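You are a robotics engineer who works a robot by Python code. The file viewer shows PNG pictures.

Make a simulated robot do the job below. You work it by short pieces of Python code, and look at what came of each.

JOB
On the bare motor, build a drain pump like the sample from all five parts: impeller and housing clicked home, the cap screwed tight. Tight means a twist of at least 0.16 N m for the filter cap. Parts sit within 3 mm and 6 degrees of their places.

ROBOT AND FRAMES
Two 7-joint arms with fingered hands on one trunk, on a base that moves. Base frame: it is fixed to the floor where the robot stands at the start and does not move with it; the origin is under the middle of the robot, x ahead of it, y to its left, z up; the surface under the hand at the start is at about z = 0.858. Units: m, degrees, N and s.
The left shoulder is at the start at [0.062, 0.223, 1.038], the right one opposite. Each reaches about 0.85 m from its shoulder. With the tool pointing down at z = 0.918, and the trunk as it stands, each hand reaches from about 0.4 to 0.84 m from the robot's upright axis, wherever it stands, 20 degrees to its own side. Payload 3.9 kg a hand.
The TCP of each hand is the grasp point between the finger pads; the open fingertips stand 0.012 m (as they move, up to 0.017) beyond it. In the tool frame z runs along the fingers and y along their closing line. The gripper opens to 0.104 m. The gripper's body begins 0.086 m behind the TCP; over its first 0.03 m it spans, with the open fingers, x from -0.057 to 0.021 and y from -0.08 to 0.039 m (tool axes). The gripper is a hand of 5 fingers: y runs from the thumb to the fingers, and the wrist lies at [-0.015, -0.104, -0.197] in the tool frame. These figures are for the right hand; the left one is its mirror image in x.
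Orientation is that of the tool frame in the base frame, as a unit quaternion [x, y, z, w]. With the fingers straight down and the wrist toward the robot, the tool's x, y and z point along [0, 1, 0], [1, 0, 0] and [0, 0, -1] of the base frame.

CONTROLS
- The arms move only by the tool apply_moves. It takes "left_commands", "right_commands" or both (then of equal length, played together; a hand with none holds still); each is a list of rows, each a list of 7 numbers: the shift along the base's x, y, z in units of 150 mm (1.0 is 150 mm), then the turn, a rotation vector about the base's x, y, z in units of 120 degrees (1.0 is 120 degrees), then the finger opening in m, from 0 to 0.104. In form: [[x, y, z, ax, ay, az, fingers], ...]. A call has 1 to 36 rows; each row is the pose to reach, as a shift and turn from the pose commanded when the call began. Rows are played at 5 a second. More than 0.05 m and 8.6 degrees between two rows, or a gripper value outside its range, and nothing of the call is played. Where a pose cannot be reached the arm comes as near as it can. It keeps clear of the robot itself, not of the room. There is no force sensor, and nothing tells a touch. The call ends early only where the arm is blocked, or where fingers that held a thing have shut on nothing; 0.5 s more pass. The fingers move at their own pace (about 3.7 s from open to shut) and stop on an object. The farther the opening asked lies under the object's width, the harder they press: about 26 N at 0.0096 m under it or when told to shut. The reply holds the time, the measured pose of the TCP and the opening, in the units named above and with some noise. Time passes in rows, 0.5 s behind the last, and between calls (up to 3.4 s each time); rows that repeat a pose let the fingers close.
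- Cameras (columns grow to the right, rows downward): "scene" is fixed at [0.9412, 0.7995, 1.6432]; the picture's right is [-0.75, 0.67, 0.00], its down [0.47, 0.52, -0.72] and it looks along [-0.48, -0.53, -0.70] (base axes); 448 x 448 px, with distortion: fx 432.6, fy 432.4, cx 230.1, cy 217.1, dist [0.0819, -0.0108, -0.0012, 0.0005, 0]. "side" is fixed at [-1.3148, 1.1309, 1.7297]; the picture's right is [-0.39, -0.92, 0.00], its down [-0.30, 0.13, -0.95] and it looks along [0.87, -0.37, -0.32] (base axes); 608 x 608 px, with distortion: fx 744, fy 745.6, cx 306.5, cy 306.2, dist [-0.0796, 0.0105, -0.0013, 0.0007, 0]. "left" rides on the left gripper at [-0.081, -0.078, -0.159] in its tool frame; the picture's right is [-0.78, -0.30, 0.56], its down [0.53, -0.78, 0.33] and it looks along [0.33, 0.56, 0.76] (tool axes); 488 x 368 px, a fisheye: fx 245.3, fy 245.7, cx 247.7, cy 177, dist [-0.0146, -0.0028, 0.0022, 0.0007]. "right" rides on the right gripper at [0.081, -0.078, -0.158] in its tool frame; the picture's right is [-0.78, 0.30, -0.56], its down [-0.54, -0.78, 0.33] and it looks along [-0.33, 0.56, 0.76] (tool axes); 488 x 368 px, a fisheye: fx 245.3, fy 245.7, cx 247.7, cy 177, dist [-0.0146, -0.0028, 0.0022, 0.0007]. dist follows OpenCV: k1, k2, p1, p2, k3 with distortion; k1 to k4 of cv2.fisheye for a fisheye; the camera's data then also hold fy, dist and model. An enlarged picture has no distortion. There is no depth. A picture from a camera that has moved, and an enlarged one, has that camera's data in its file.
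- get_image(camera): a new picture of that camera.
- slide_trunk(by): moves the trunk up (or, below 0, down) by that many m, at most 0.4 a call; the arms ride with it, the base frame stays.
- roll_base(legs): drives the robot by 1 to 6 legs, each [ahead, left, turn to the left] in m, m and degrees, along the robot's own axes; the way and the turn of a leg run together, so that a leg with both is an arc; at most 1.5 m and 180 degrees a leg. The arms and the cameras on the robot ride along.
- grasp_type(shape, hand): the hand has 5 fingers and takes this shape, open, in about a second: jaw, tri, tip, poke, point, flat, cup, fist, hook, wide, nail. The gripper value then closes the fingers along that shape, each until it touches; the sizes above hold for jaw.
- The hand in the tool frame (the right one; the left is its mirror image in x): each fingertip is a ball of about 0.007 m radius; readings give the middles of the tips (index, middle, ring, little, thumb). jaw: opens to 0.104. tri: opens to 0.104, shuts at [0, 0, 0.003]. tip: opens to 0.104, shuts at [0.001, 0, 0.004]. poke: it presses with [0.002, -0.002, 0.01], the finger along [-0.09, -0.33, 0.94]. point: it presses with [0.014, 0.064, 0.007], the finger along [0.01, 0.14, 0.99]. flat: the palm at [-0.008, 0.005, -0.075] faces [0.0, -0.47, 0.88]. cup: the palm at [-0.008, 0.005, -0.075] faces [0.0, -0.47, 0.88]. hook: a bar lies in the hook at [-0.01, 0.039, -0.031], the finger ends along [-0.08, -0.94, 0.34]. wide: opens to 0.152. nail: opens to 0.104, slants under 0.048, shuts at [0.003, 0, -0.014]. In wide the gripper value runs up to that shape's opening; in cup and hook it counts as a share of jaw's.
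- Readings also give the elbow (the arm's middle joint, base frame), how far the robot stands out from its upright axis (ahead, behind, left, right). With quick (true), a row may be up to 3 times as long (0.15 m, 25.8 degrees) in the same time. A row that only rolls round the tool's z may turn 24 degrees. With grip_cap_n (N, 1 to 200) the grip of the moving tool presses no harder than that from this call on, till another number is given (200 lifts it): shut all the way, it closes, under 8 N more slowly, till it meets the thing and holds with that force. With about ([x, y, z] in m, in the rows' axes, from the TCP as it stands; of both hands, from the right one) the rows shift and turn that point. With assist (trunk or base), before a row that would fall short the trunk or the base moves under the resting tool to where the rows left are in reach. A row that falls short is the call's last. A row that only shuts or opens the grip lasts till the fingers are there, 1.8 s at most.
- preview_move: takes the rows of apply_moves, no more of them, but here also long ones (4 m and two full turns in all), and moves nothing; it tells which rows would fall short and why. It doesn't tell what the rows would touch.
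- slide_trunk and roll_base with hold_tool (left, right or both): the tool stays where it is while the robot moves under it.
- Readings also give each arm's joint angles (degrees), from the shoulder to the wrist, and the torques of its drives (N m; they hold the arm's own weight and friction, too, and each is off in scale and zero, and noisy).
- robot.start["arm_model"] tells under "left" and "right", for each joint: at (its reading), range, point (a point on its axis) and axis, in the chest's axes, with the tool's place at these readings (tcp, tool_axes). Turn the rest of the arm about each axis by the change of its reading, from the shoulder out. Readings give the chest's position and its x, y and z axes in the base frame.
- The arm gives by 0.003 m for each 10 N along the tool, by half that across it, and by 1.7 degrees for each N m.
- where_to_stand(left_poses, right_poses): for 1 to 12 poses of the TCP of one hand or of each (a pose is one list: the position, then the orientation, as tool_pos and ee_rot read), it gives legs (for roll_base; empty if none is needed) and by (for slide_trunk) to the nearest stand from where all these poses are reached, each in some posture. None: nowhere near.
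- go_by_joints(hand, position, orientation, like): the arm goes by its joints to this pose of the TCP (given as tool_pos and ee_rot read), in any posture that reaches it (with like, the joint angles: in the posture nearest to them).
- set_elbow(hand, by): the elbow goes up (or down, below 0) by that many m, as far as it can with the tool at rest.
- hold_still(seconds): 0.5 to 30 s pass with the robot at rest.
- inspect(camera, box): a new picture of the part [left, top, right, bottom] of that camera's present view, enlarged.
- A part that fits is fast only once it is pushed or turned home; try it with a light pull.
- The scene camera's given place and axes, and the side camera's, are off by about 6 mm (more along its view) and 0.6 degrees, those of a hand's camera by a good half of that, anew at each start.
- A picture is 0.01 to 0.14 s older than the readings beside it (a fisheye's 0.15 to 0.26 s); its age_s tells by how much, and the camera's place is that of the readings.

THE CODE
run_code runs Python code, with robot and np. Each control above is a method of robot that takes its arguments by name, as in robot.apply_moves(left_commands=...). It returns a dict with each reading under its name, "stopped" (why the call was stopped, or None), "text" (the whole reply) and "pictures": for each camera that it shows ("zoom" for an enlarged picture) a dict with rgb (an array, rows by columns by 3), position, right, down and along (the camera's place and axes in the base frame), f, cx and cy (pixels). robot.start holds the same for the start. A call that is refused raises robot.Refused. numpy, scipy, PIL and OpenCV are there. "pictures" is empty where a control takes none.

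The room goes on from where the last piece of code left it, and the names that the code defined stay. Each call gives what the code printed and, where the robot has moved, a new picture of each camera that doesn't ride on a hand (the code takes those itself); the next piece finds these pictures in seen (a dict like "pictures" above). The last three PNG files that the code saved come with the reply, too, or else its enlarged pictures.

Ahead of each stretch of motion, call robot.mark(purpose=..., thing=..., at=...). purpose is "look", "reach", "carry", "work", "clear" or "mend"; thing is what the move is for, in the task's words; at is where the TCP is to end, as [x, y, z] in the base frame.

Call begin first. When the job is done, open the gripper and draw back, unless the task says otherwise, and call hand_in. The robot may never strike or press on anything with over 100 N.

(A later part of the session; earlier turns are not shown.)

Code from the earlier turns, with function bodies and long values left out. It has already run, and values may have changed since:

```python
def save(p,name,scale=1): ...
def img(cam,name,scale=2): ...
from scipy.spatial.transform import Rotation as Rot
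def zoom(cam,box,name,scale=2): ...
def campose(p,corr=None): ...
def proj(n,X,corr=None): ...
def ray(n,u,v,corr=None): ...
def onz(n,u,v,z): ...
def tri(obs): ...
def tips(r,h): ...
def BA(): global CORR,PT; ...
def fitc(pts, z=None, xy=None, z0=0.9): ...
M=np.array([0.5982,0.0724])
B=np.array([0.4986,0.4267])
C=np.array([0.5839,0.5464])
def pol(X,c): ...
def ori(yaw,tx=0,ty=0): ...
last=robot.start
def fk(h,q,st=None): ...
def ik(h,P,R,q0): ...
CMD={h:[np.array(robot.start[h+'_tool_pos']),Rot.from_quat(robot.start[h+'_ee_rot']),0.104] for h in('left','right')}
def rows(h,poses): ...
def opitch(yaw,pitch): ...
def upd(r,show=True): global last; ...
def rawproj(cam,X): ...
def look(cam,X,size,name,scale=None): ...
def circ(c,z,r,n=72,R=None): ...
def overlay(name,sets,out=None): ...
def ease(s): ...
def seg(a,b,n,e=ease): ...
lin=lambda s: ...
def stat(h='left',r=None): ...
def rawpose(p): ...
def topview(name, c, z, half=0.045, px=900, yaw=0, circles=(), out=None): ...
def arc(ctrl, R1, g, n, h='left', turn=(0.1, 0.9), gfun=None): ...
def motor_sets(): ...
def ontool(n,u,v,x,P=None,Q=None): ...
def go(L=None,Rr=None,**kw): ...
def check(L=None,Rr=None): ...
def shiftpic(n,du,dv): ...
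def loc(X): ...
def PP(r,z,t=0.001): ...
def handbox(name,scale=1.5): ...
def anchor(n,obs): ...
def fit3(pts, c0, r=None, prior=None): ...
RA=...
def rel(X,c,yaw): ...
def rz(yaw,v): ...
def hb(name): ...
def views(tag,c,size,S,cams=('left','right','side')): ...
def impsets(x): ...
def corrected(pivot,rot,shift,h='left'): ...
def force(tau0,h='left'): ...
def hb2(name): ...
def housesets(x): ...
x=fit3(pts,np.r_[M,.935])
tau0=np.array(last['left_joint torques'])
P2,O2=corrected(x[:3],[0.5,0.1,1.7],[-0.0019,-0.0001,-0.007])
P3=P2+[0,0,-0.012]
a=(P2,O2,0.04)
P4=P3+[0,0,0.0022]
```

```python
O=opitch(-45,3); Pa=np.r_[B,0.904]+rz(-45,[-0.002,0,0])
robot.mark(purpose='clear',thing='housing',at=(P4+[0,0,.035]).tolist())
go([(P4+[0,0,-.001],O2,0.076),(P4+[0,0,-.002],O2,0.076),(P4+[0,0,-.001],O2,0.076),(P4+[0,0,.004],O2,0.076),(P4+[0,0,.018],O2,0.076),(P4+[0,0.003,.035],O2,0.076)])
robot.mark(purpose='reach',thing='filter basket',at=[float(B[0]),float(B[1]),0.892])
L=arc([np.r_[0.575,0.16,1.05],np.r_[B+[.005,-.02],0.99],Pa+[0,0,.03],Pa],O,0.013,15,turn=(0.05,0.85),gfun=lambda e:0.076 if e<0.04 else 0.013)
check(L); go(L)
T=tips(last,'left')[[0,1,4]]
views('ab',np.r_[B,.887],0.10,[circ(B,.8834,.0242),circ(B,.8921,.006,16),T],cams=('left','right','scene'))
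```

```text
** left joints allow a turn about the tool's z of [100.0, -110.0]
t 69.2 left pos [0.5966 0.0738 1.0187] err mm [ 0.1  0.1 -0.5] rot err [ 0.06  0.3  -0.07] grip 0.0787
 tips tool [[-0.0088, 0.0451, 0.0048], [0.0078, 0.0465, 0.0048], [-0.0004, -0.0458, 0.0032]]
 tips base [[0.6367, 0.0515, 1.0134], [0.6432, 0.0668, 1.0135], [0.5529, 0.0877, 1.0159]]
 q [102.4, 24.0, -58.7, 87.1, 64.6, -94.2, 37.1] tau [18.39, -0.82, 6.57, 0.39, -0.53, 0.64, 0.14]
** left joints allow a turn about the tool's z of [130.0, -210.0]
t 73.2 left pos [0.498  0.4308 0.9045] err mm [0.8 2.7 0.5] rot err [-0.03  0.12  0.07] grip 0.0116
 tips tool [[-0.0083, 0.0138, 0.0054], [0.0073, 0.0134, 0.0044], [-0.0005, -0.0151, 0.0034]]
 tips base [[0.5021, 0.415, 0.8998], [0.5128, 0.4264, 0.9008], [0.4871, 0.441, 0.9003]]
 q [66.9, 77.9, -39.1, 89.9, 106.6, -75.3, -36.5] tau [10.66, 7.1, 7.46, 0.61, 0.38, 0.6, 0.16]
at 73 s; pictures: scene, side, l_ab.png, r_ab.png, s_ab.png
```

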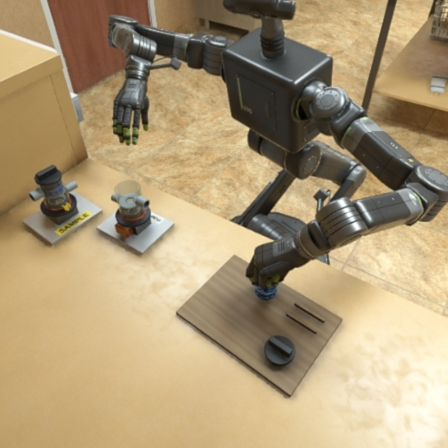

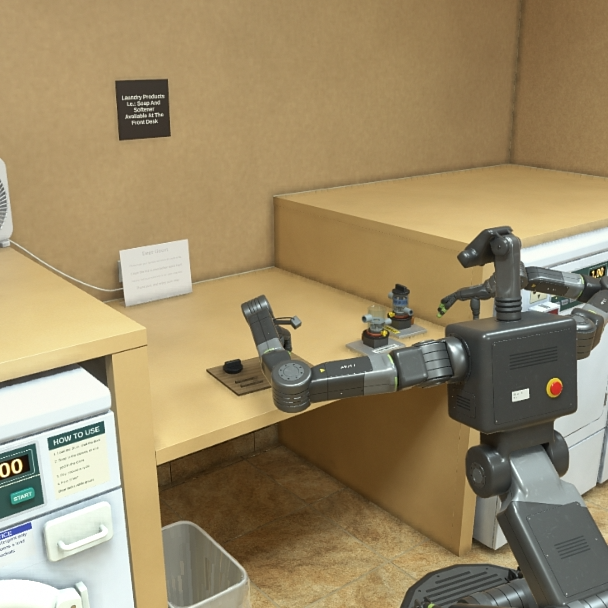

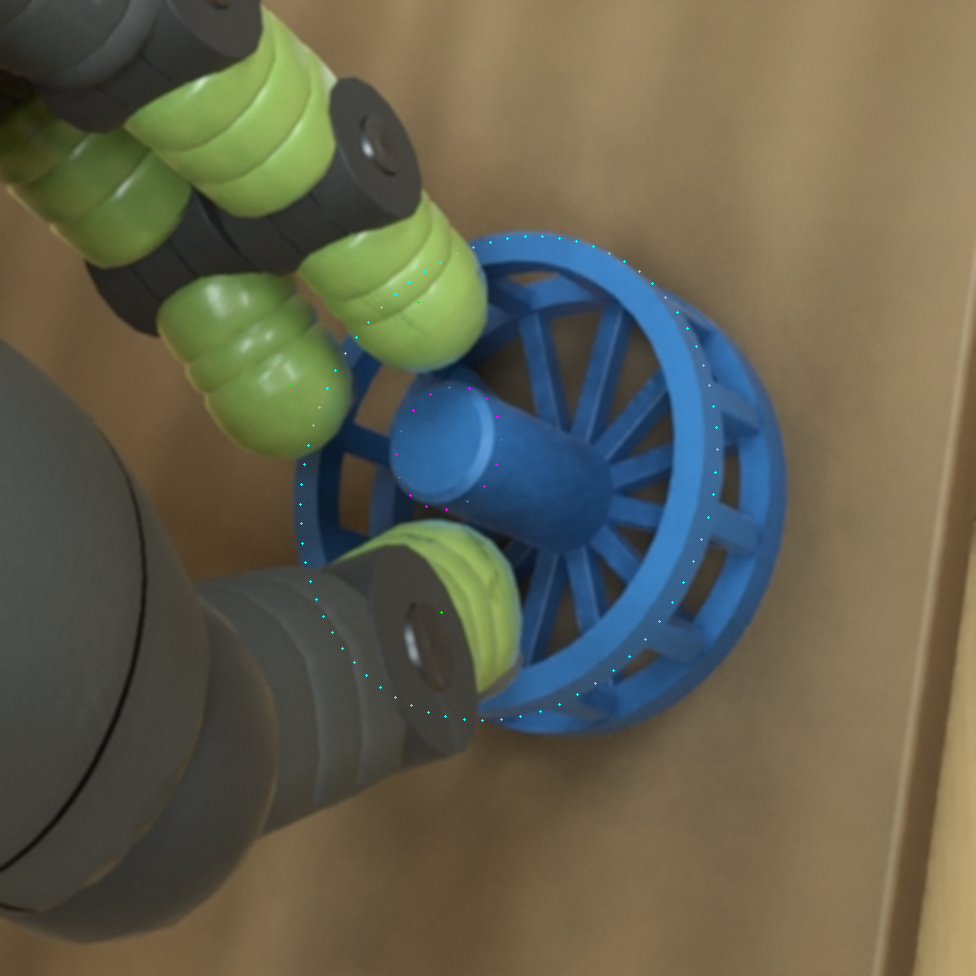

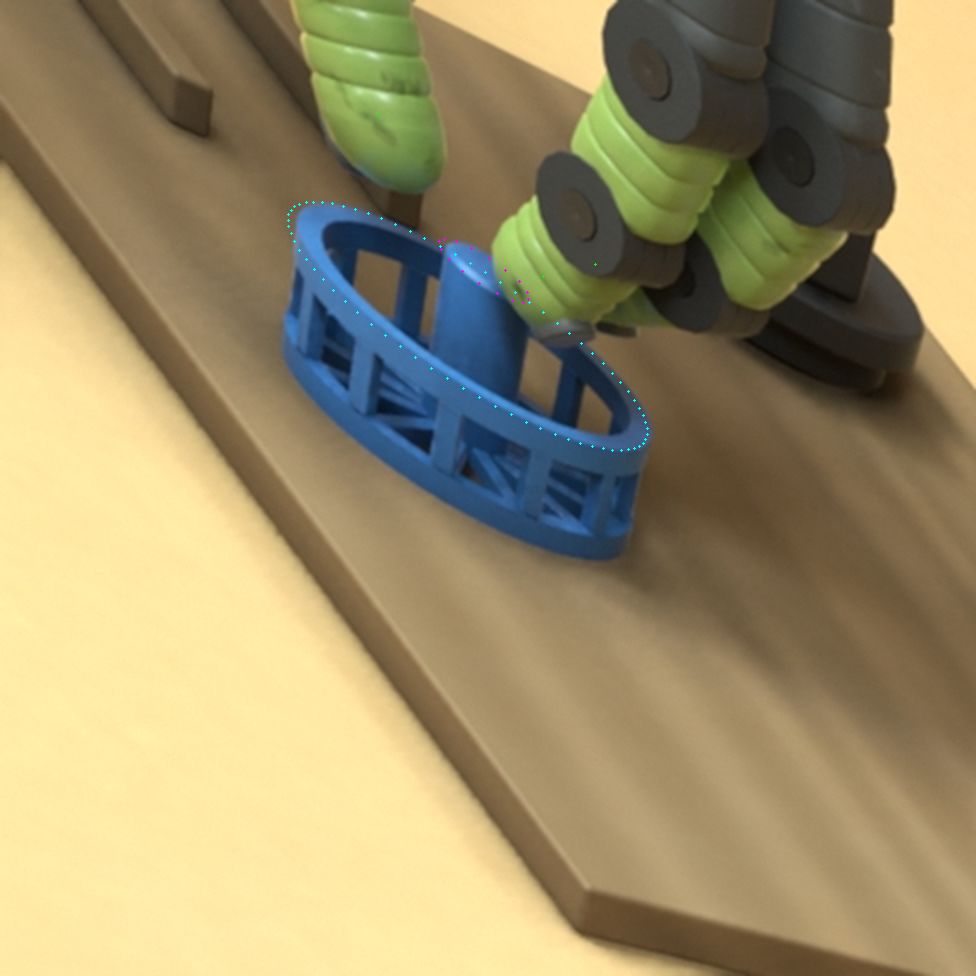

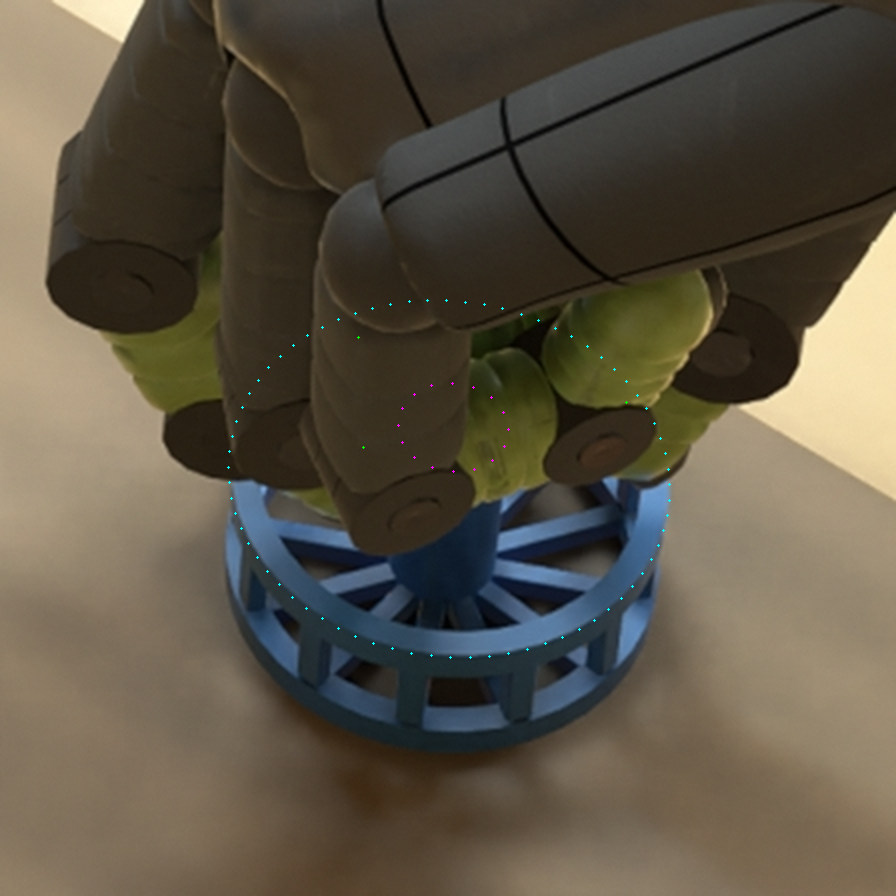

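```python
anchor('l_ab',[(PT['bask'],437,437)]); anchor('r_ab',[(PT['bask'],489,272)])
th=tri([('l_ab',437,607),('r_ab',384,122)]); ix=tri([('l_ab',417,297),('r_ab',548,272)])
print('thumb',rel(th,B,-45),rel(T[2],B,-45)); print('index',rel(ix,B,-45),rel(T[0],B,-45))
print('middle',rel(onz('l_ab',279,381,ix[2]),B,-45),rel(T[1],B,-45))
```

```text
l_ab shift [-13.1 -10. ] [[0.0, 0.0]]
r_ab shift [6.2 2.8] [[0.0, 0.0]]
thumb [-18.4   1.9 899.6] [-18.2   1.9 900.3]
index [ 10.   -6.4 900.2] [ 10.7  -5.8 899.8]
middle [  9.9  10.1 900.2] [ 10.3   9.8 900.8]
at 73 s; pictures: none, as the robot has not moved
```

```python
tau0=np.array(last['left_joint torques'])
Pg=CMD['left'][0]+rz(-45,[0.0018,-0.0014,-0.0114])
robot.mark(purpose='reach',thing='filter basket',at=Pg.tolist())
go([(Pg+[0,0,.009],O,.013),(Pg+[0,0,.005],O,.0095),(Pg+[0,0,.002],O,.0095),(Pg+[0,0,.0004],O,.0095),(Pg,O,.0095),(Pg,O,0.0)],grip_cap_n=3); force(tau0)
T=tips(last,'left')[[0,1,4]]; print([rel(t,B,-45) for t in T])
views('ac',np.r_[B,.887],0.10,[circ(B,.8834,.0242),T],cams=('left','right'))
```

```text
** left joints allow a turn about the tool's z of [130.0, -210.0]
t 75.4 left pos [0.4971 0.4268 0.8927] err mm [-0.4  0.9  0.1] rot err [-0.18  0.18  0.07] grip 0.0008
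 tips tool [[-0.0079, 0.0082, 0.0037], [0.0092, 0.0082, 0.0051], [0.0, -0.0112, 0.0041]]
 tips base [[0.4974, 0.4153, 0.8895], [0.5096, 0.4273, 0.888], [0.4893, 0.4345, 0.888]]
 q [65.1, 78.4, -39.5, 90.8, 106.8, -73.2, -36.8] tau [9.52, 7.95, 7.2, 0.41, 0.45, 0.64, 0.14]
force by hand [ 0.1 -0.  -0.5] dtau [-1.14  0.85 -0.26 -0.2   0.07  0.04 -0.02]
[array([  7.3,  -8.9, 889.5]), array([  7.3,   8.2, 888. ]), array([-12.1,  -1. , 888. ])]
at 75 s; pictures: scene, side, l_ac.png, r_ac.png
```

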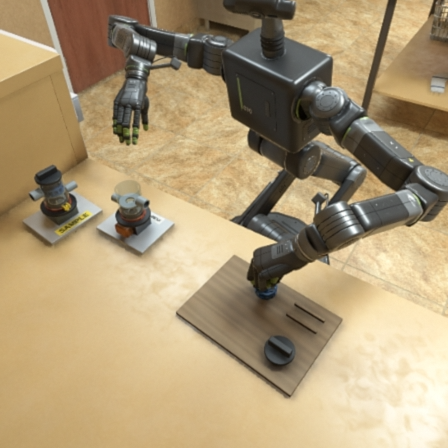

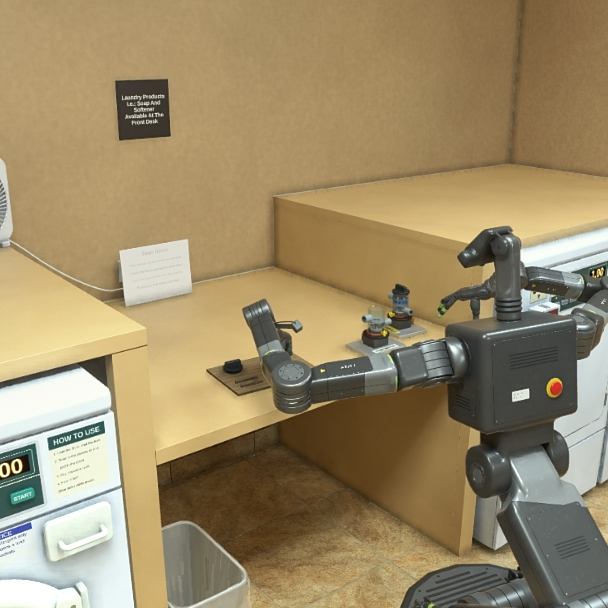

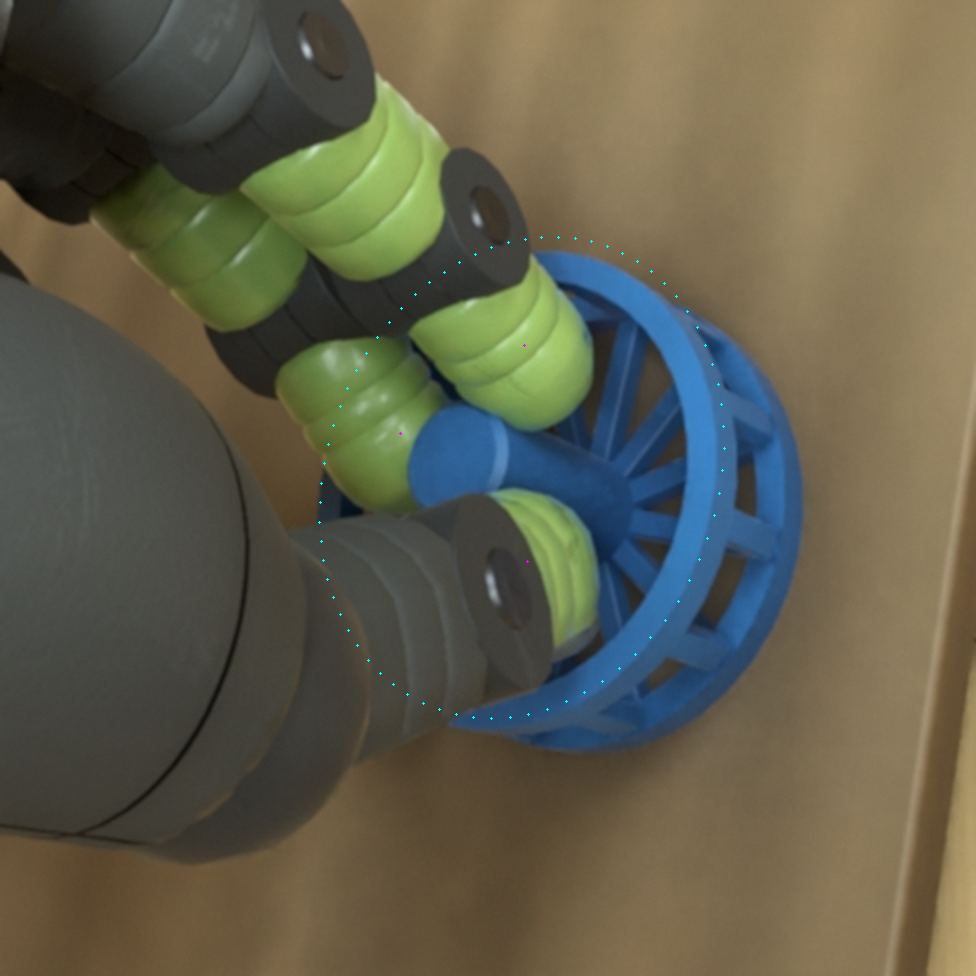

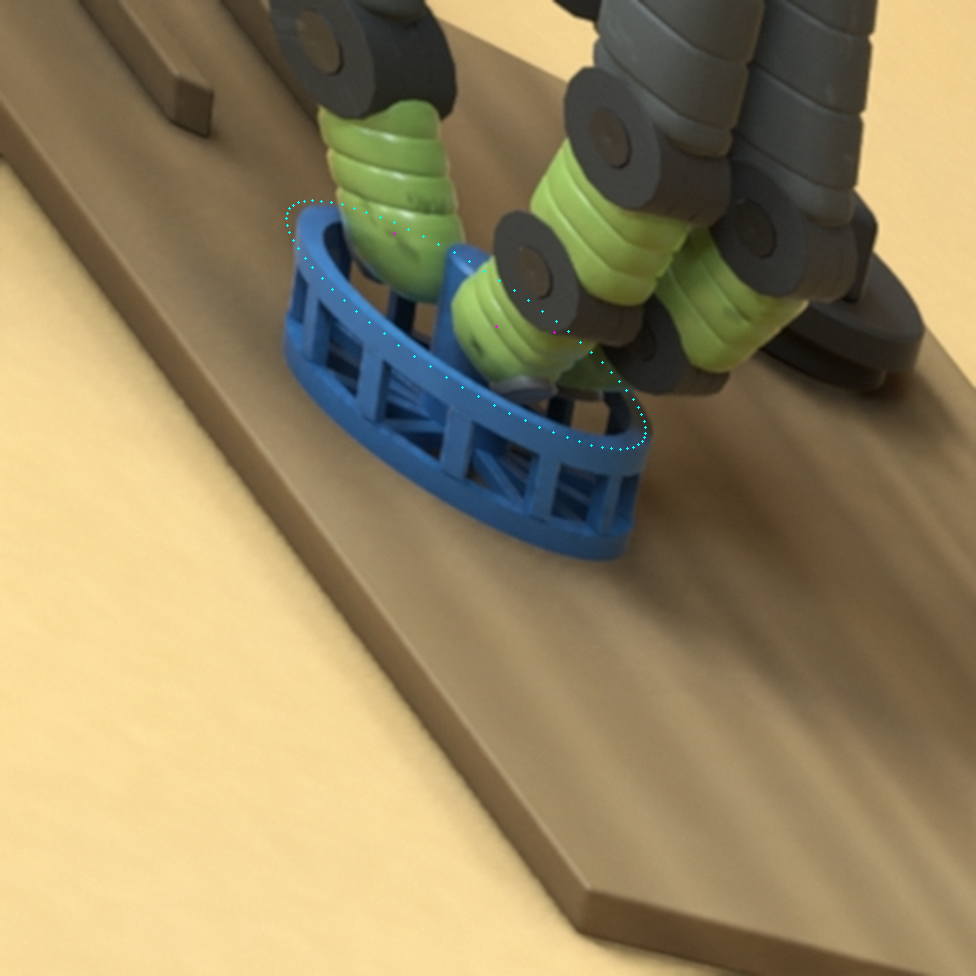

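```python
def blue(p):
    a=np.asarray(p['rgb']).astype(int); m=(a[...,2]>a[...,0]+35); ys,xs=np.nonzero(m); return np.array([xs.mean(),ys.mean(),m.sum()/1000])
b0=blue(hb('l_ad0'))
off=Pg[:2]-B
robot.mark(purpose='carry',thing='filter basket',at=[float(M[0]+off[0]),float(M[1]+off[1]),0.994])
go(seg(CMD['left'],(Pg+[0,0,.022],O,0.0),4))
b1=blue(hb('l_ad1')); print(b0,b1)
assert np.abs(b1-b0)[:2].max()<6
p0=CMD['left'][0]; Pm=np.r_[M+off+[0,-.0005],1.023]
L=arc([p0+[0,-.015,.07],np.r_[M+[-.03,.11],1.055],Pm+[0,0.005,.02],Pm],O,0.0,15)
check(L); go(L); print(blue(hb('l_ad2')))
def basksets(x):
    Rm=Rot.from_rotvec([x[3],x[4],0]); nz=Rm.apply([0,0,1]); o=[]
    for r,dz,n in [(.0242,0,48),(.0242,.0184,48)]:
        c=x[:3]+nz*dz; o.append(circ(c,c[2],r,n,Rm))
    return o
views('ae',np.r_[M,.985],0.13,basksets(np.r_[M,.9954,0,0])+[circ(M,.9523,.0256,36)],cams=('scene','right','side'))
```

```text
** left joints allow a turn about the tool's z of [130.0, -210.0]
t 76.7 left pos [0.4971 0.4276 0.9135] err mm [-0.4  1.7 -1.1] rot err [-0.03  0.12  0.07] grip 0.0007
 tips tool [[-0.0079, 0.0082, 0.0037], [0.0092, 0.0082, 0.0051], [0.0, -0.0112, 0.0041]]
 tips base [[0.4974, 0.4161, 0.9102], [0.5096, 0.4281, 0.9088], [0.4893, 0.4353, 0.9088]]
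 q [67.8, 77.7, -38.3, 90.4, 106.3, -76.6, -35.3] tau [10.58, 6.74, 7.51, 0.16, 0.41, 0.64, 0.15]
[304.08   215.5405  27.587 ] [305.3752 214.8157  28.123 ]
** left joints allow a turn about the tool's z of [80.0, -140.0]
t 80.8 left pos [0.5978 0.0723 1.0236] err mm [0.7 1.2 0.6] rot err [-0.15 -0.18  0.07] grip 0.0011
 tips tool [[-0.0079, 0.0082, 0.0037], [0.0092, 0.0082, 0.0051], [0.0002, -0.0121, 0.0026]]
 tips base [[0.5982, 0.0608, 1.0204], [0.6103, 0.0728, 1.019], [0.5895, 0.0809, 1.0203]]
 q [100.0, 26.9, -54.7, 83.2, 78.4, -84.8, 7.8] tau [18.21, -0.18, 6.77, 0.44, -0.04, 0.9, 0.08]
[304.7161 218.4814  27.941 ]
at 81 s; pictures: scene, side, s_ae.png, r_ae.png, d_ae.png
```

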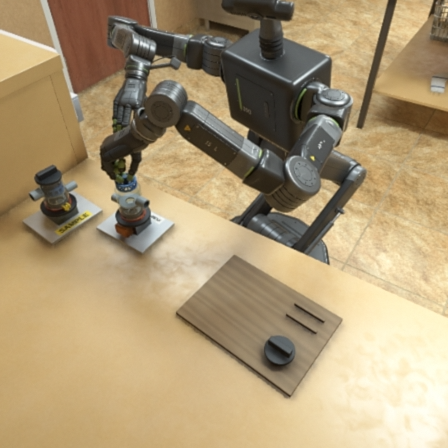

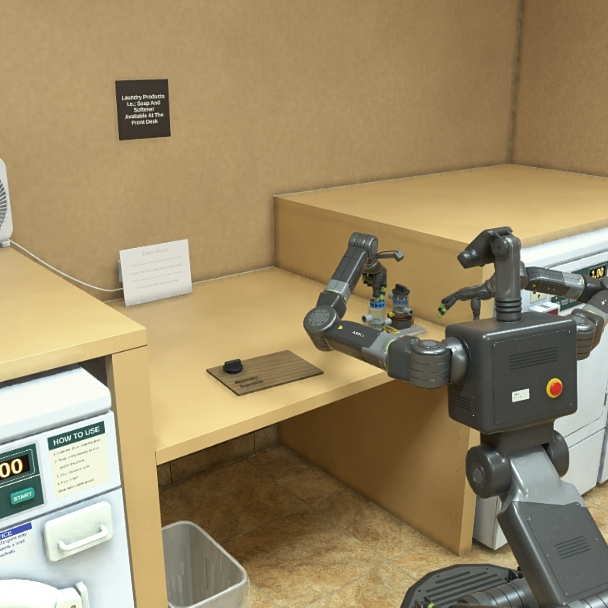

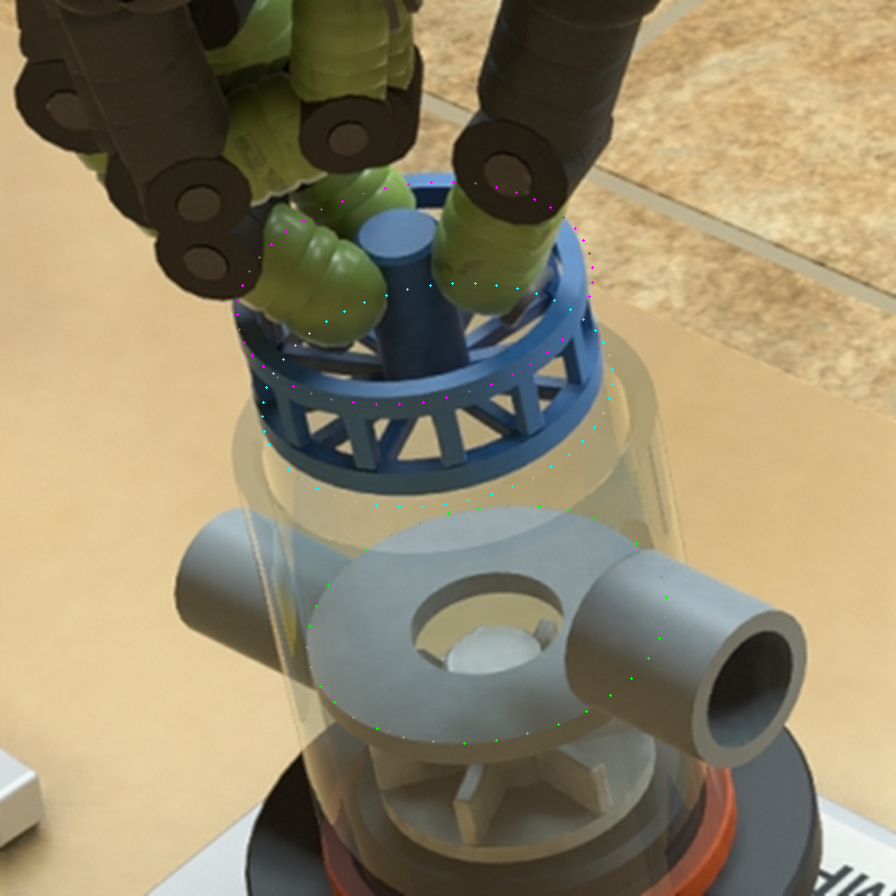

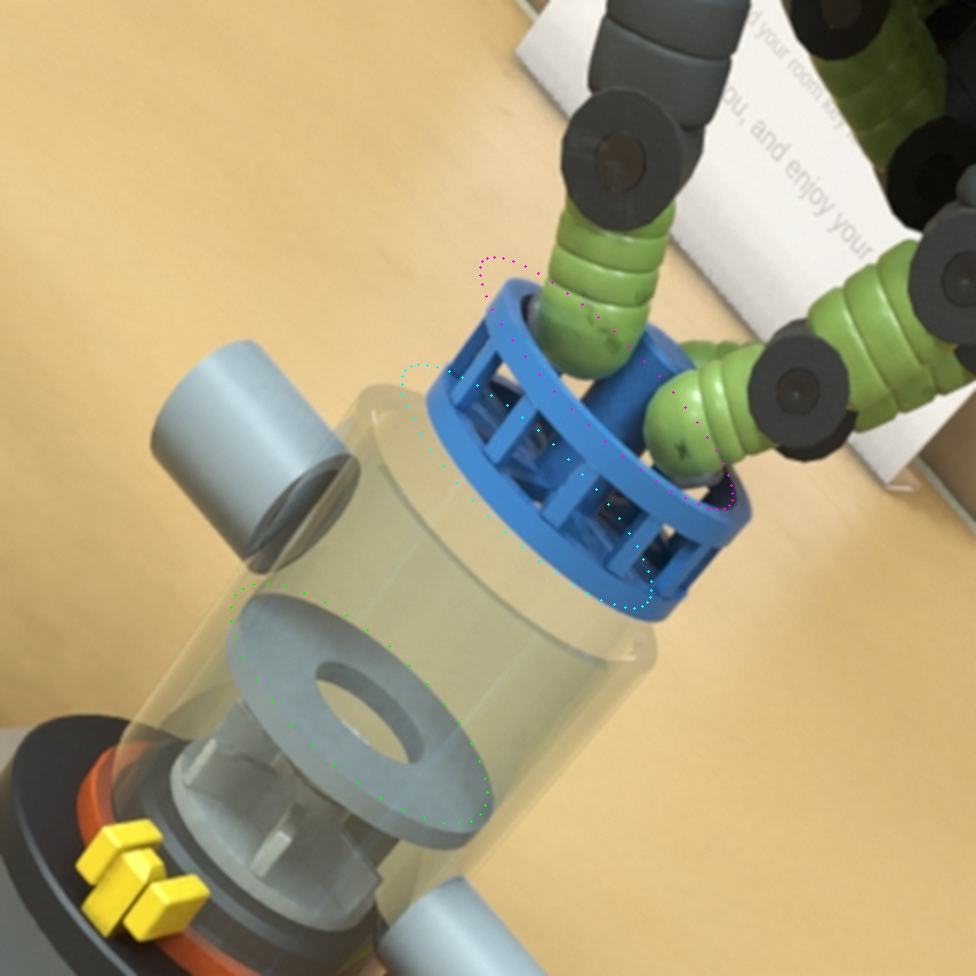

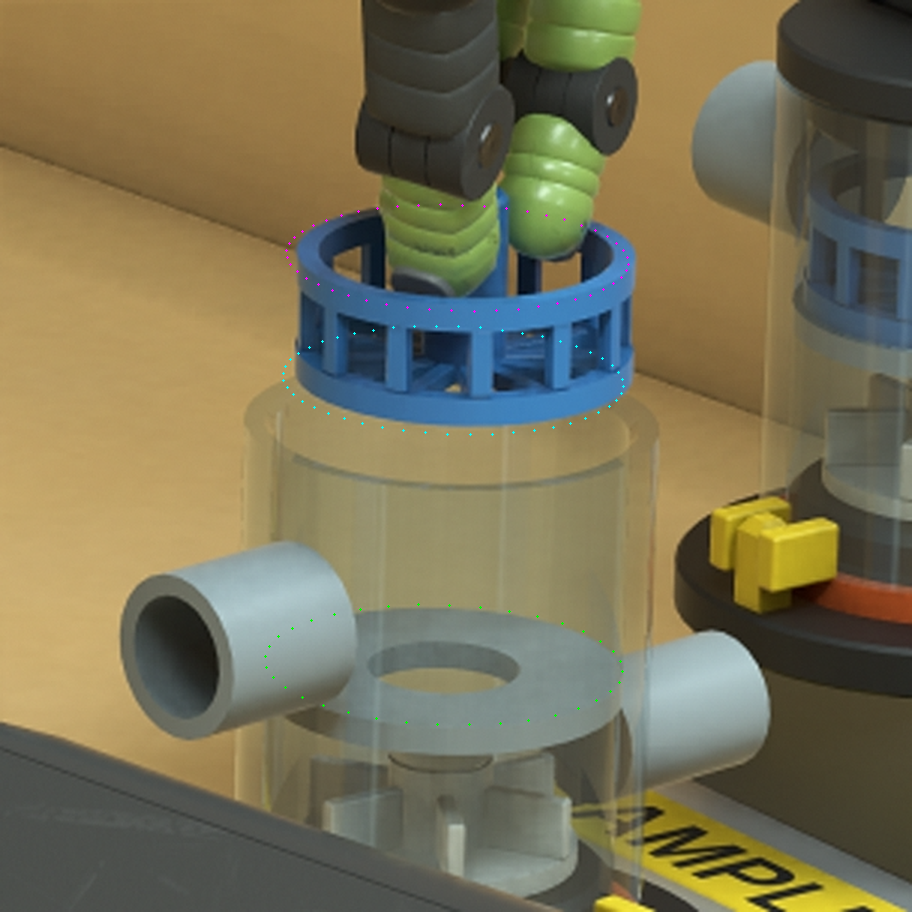

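```python
anchor('r_ae',[(RA['lugL'],81,906),(RA['lugR'],109,937),(RA['lugT'],151,848)])
pts=[('d_ae',[(295,365),(634,375),(465,426),(370,415),(560,417)],.0242,0),('d_ae',[(296,250),(636,258),(465,305),(350,214),(600,224)],.0242,.0184),
('s_ae',[(410,494),(602,360),(300,470),(540,453)],.0242,0),('s_ae',[(435,173),(586,262),(390,398)],.0242,.0184),('s_ae',[(397,234)],0,.027),
('r_ae',[(427,400),(652,622),(520,531)],.0242,0),('r_ae',[(518,279),(751,505)],.0242,.0184)]
x=fit3(pts,np.r_[M,.996])
xh=fit3([('d_ae',[(244,418),(660,430),(455,490)],.0295,0),('s_ae',[(231,455),(657,405)],.0295,0),('r_ae',[(380,383),(657,645)],.0295,0)],np.r_[M,.9894],prior=0.1)
print('mid DIP',rel(tri([('s_ae',205,262),('r_ae',812,411)]),x[:2],-45),'index DIP',rel(tri([('d_ae',615,105),('r_ae',796,391)]),x[:2],-45),'thumb IP',rel(tri([('d_ae',490,143),('r_ae',620,160)]),x[:2],-45))
print(ontool('s_ae',205,262,.017))
```

```text
r_ae shift [7.4 9. ] [[-0.2, -2.6], [0.1, 0.8], [0.1, 1.7]]
centre [0.5983 0.0705 0.9962] off M mm [ 0.08 -1.87] tilt rotvec deg [-0.7  0.8] res [ 0.6 -1.3 -0.2 -0.8 -1.4  0.2 -0.6  2.7 -3.  -4.2 -4.2 -1.5 -4.1 -5.  -2.7  2.8  0.7 -1.6  0.1 -6.7  1.1 -6.  -7.   0.1]
centre [0.5983 0.0724 0.9889] off M mm [ 0.08 -0.01] tilt rotvec deg [0. 0.] res [ 0.5  0.7  0.1  0.6  0.2  0.3 -0.3  0.1  0. ]
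mid DIP [  23.9   11.7 1027.1] index DIP [  14.3  -16.7 1034. ] thumb IP [ -21.5   -8.8 1038.2]
[17.  22.6 -6.8]
at 81 s; pictures: none, as the robot has not moved
```

```python
tau0=np.array(last['left_joint torques'])
P2=CMD['left'][0]+[-0.0002,0.0022,-0.003]; P3=P2+[0,0,-0.0255]
robot.mark(purpose='carry',thing='filter basket',at=P3.tolist())
a=(P2,O,0.0)
go(seg(CMD['left'],a,2,lin)+seg(a,(P3,O,0.0),7)+[(P3,O,0.0105)]); force(tau0)
views('af',np.r_[M,.975],0.13,basksets(np.r_[M,.952,0,0]),cams=('scene','right','side'))
```

```text
** left joints allow a turn about the tool's z of [80.0, -150.0]
t 84.0 left pos [0.5963 0.0738 0.9937] err mm [-0.6  0.5 -0.8] rot err [-0.15 -0.18  0.07] grip 0.0117
 tips tool [[-0.0092, 0.0134, 0.0039], [0.0092, 0.0134, 0.0039], [0.0, -0.0136, 0.0034]]
 tips base [[0.5994, 0.0577, 0.9906], [0.6124, 0.0707, 0.9906], [0.5868, 0.0833, 0.9895]]
 q [96.4, 28.5, -55.2, 86.5, 76.8, -82.6, 8.4] tau [18.58, -0.66, 6.81, 0.59, -0.12, 0.86, 0.13]
force by hand [-0.1  0.   0.2] dtau [ 0.37 -0.48  0.04  0.15 -0.08 -0.04  0.05]
at 84 s; pictures: scene, side, s_af.png, r_af.png, d_af.png
```

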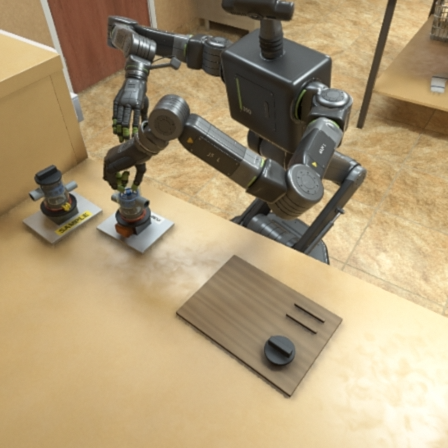

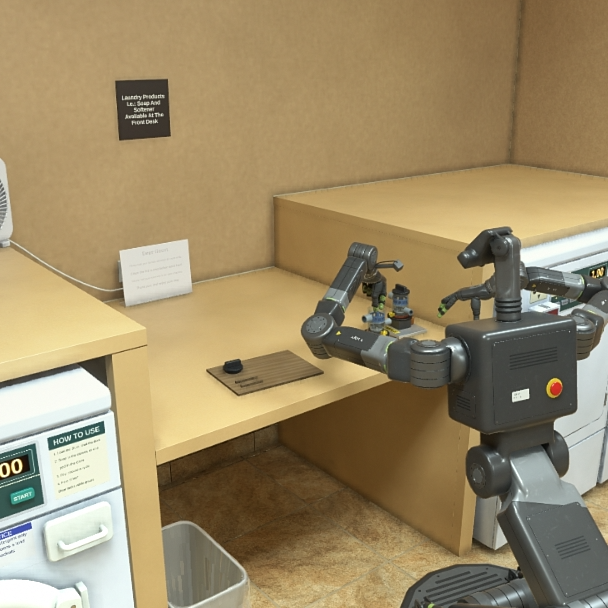

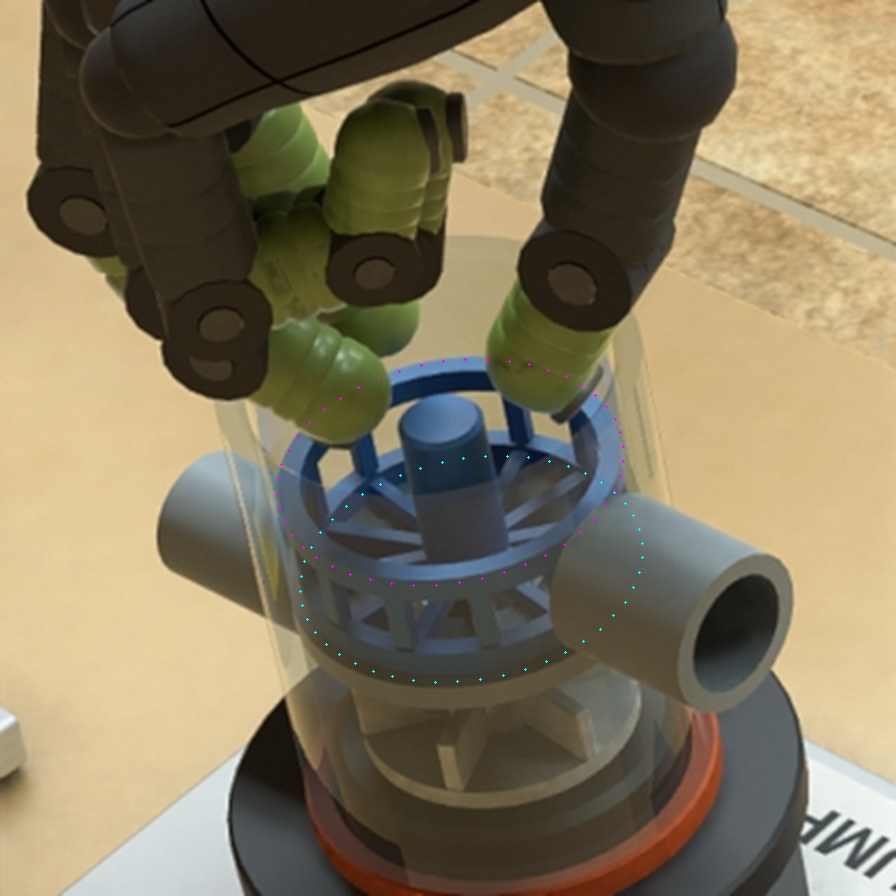

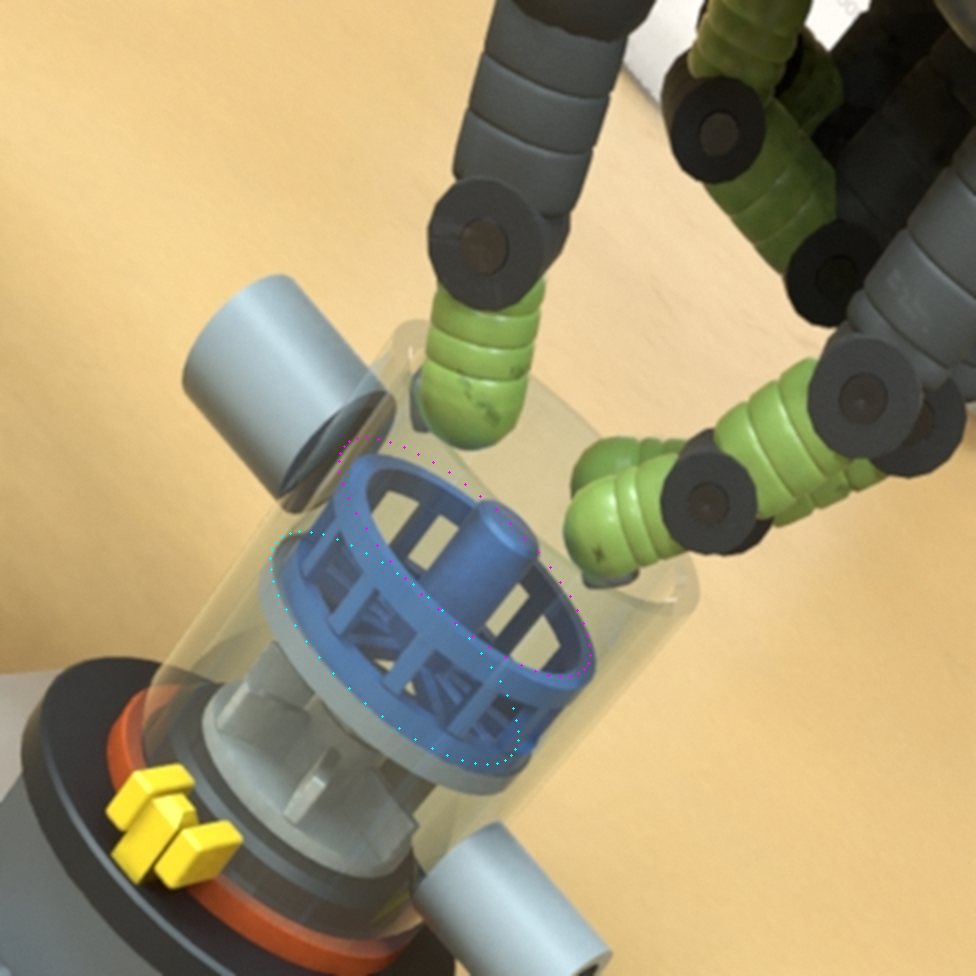

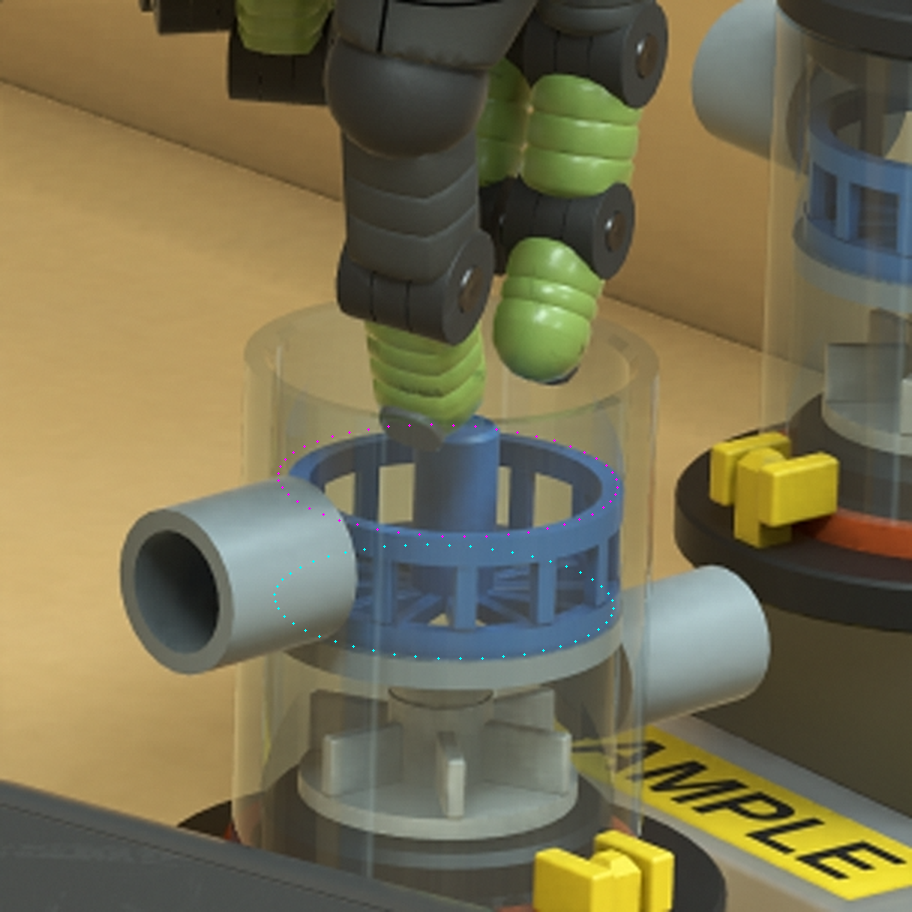

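```python
p0=CMD['left'][0]; O=ori(10); Pa=np.r_[C+[0,-.001],0.8945]
L=arc([p0+[0,0,.035],p0+[0,.03,.06],np.r_[C+[0,-.10],1.0],Pa+[0,0,.06],Pa+[0,0,.03],Pa],O,0.032,19,turn=(0.05,0.8),gfun=lambda e:0.0105 if e<0.02 else 0.032)
print(np.array([l[0] for l in L])[[0,1,2,3,4,-5,-4,-3,-2,-1]])
check(L)
robot.mark(purpose='reach',thing='filter cap',at=Pa.tolist())
go(L)
T=tips(last,'left')[[0,1,4]]; print([rel(t,C,10) for t in T])
views('ag',np.r_[C,.887],0.11,[circ(C,.8796,.0295),T],cams=('left','right','side'))
```

```text
[[0.5969 0.0733 0.9983]
 [0.5969 0.0745 1.0096]
 [0.5967 0.0826 1.0261]
 [0.5962 0.1051 1.037 ]
 [0.5953 0.1363 1.0396]
 [0.5839 0.5328 0.9507]
 [0.5839 0.5437 0.9282]
 [0.5839 0.5453 0.9097]
 [0.5839 0.5454 0.8983]
 [0.5839 0.5454 0.8945]]
** left joints allow a turn about the tool's z of [60.0, -120.0]
t 88.9 left pos [0.5838 0.5452 0.8962] err mm [-0.1 -0.2  1.7] rot err [ 0.06  0.25 -0.02] grip 0.0308
 tips tool [[-0.009, 0.0223, 0.0042], [0.0083, 0.0227, 0.004], [0.0, -0.0237, 0.0028]]
 tips base [[0.6073, 0.5402, 0.8919], [0.6047, 0.5573, 0.8921], [0.5604, 0.5411, 0.8935]]
 q [80.9, 69.6, -50.7, 74.6, 70.7, -71.6, 10.5] tau [13.26, 5.05, 7.03, 1.31, -0.15, 0.73, 0.15]
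[array([ 22. , -10.2, 891.9]), array([ 22.4,   7.1, 892.1]), array([-24. ,  -1.2, 893.5])]
at 89 s; pictures: scene, side, l_ag.png, r_ag.png, d_ag.png
```

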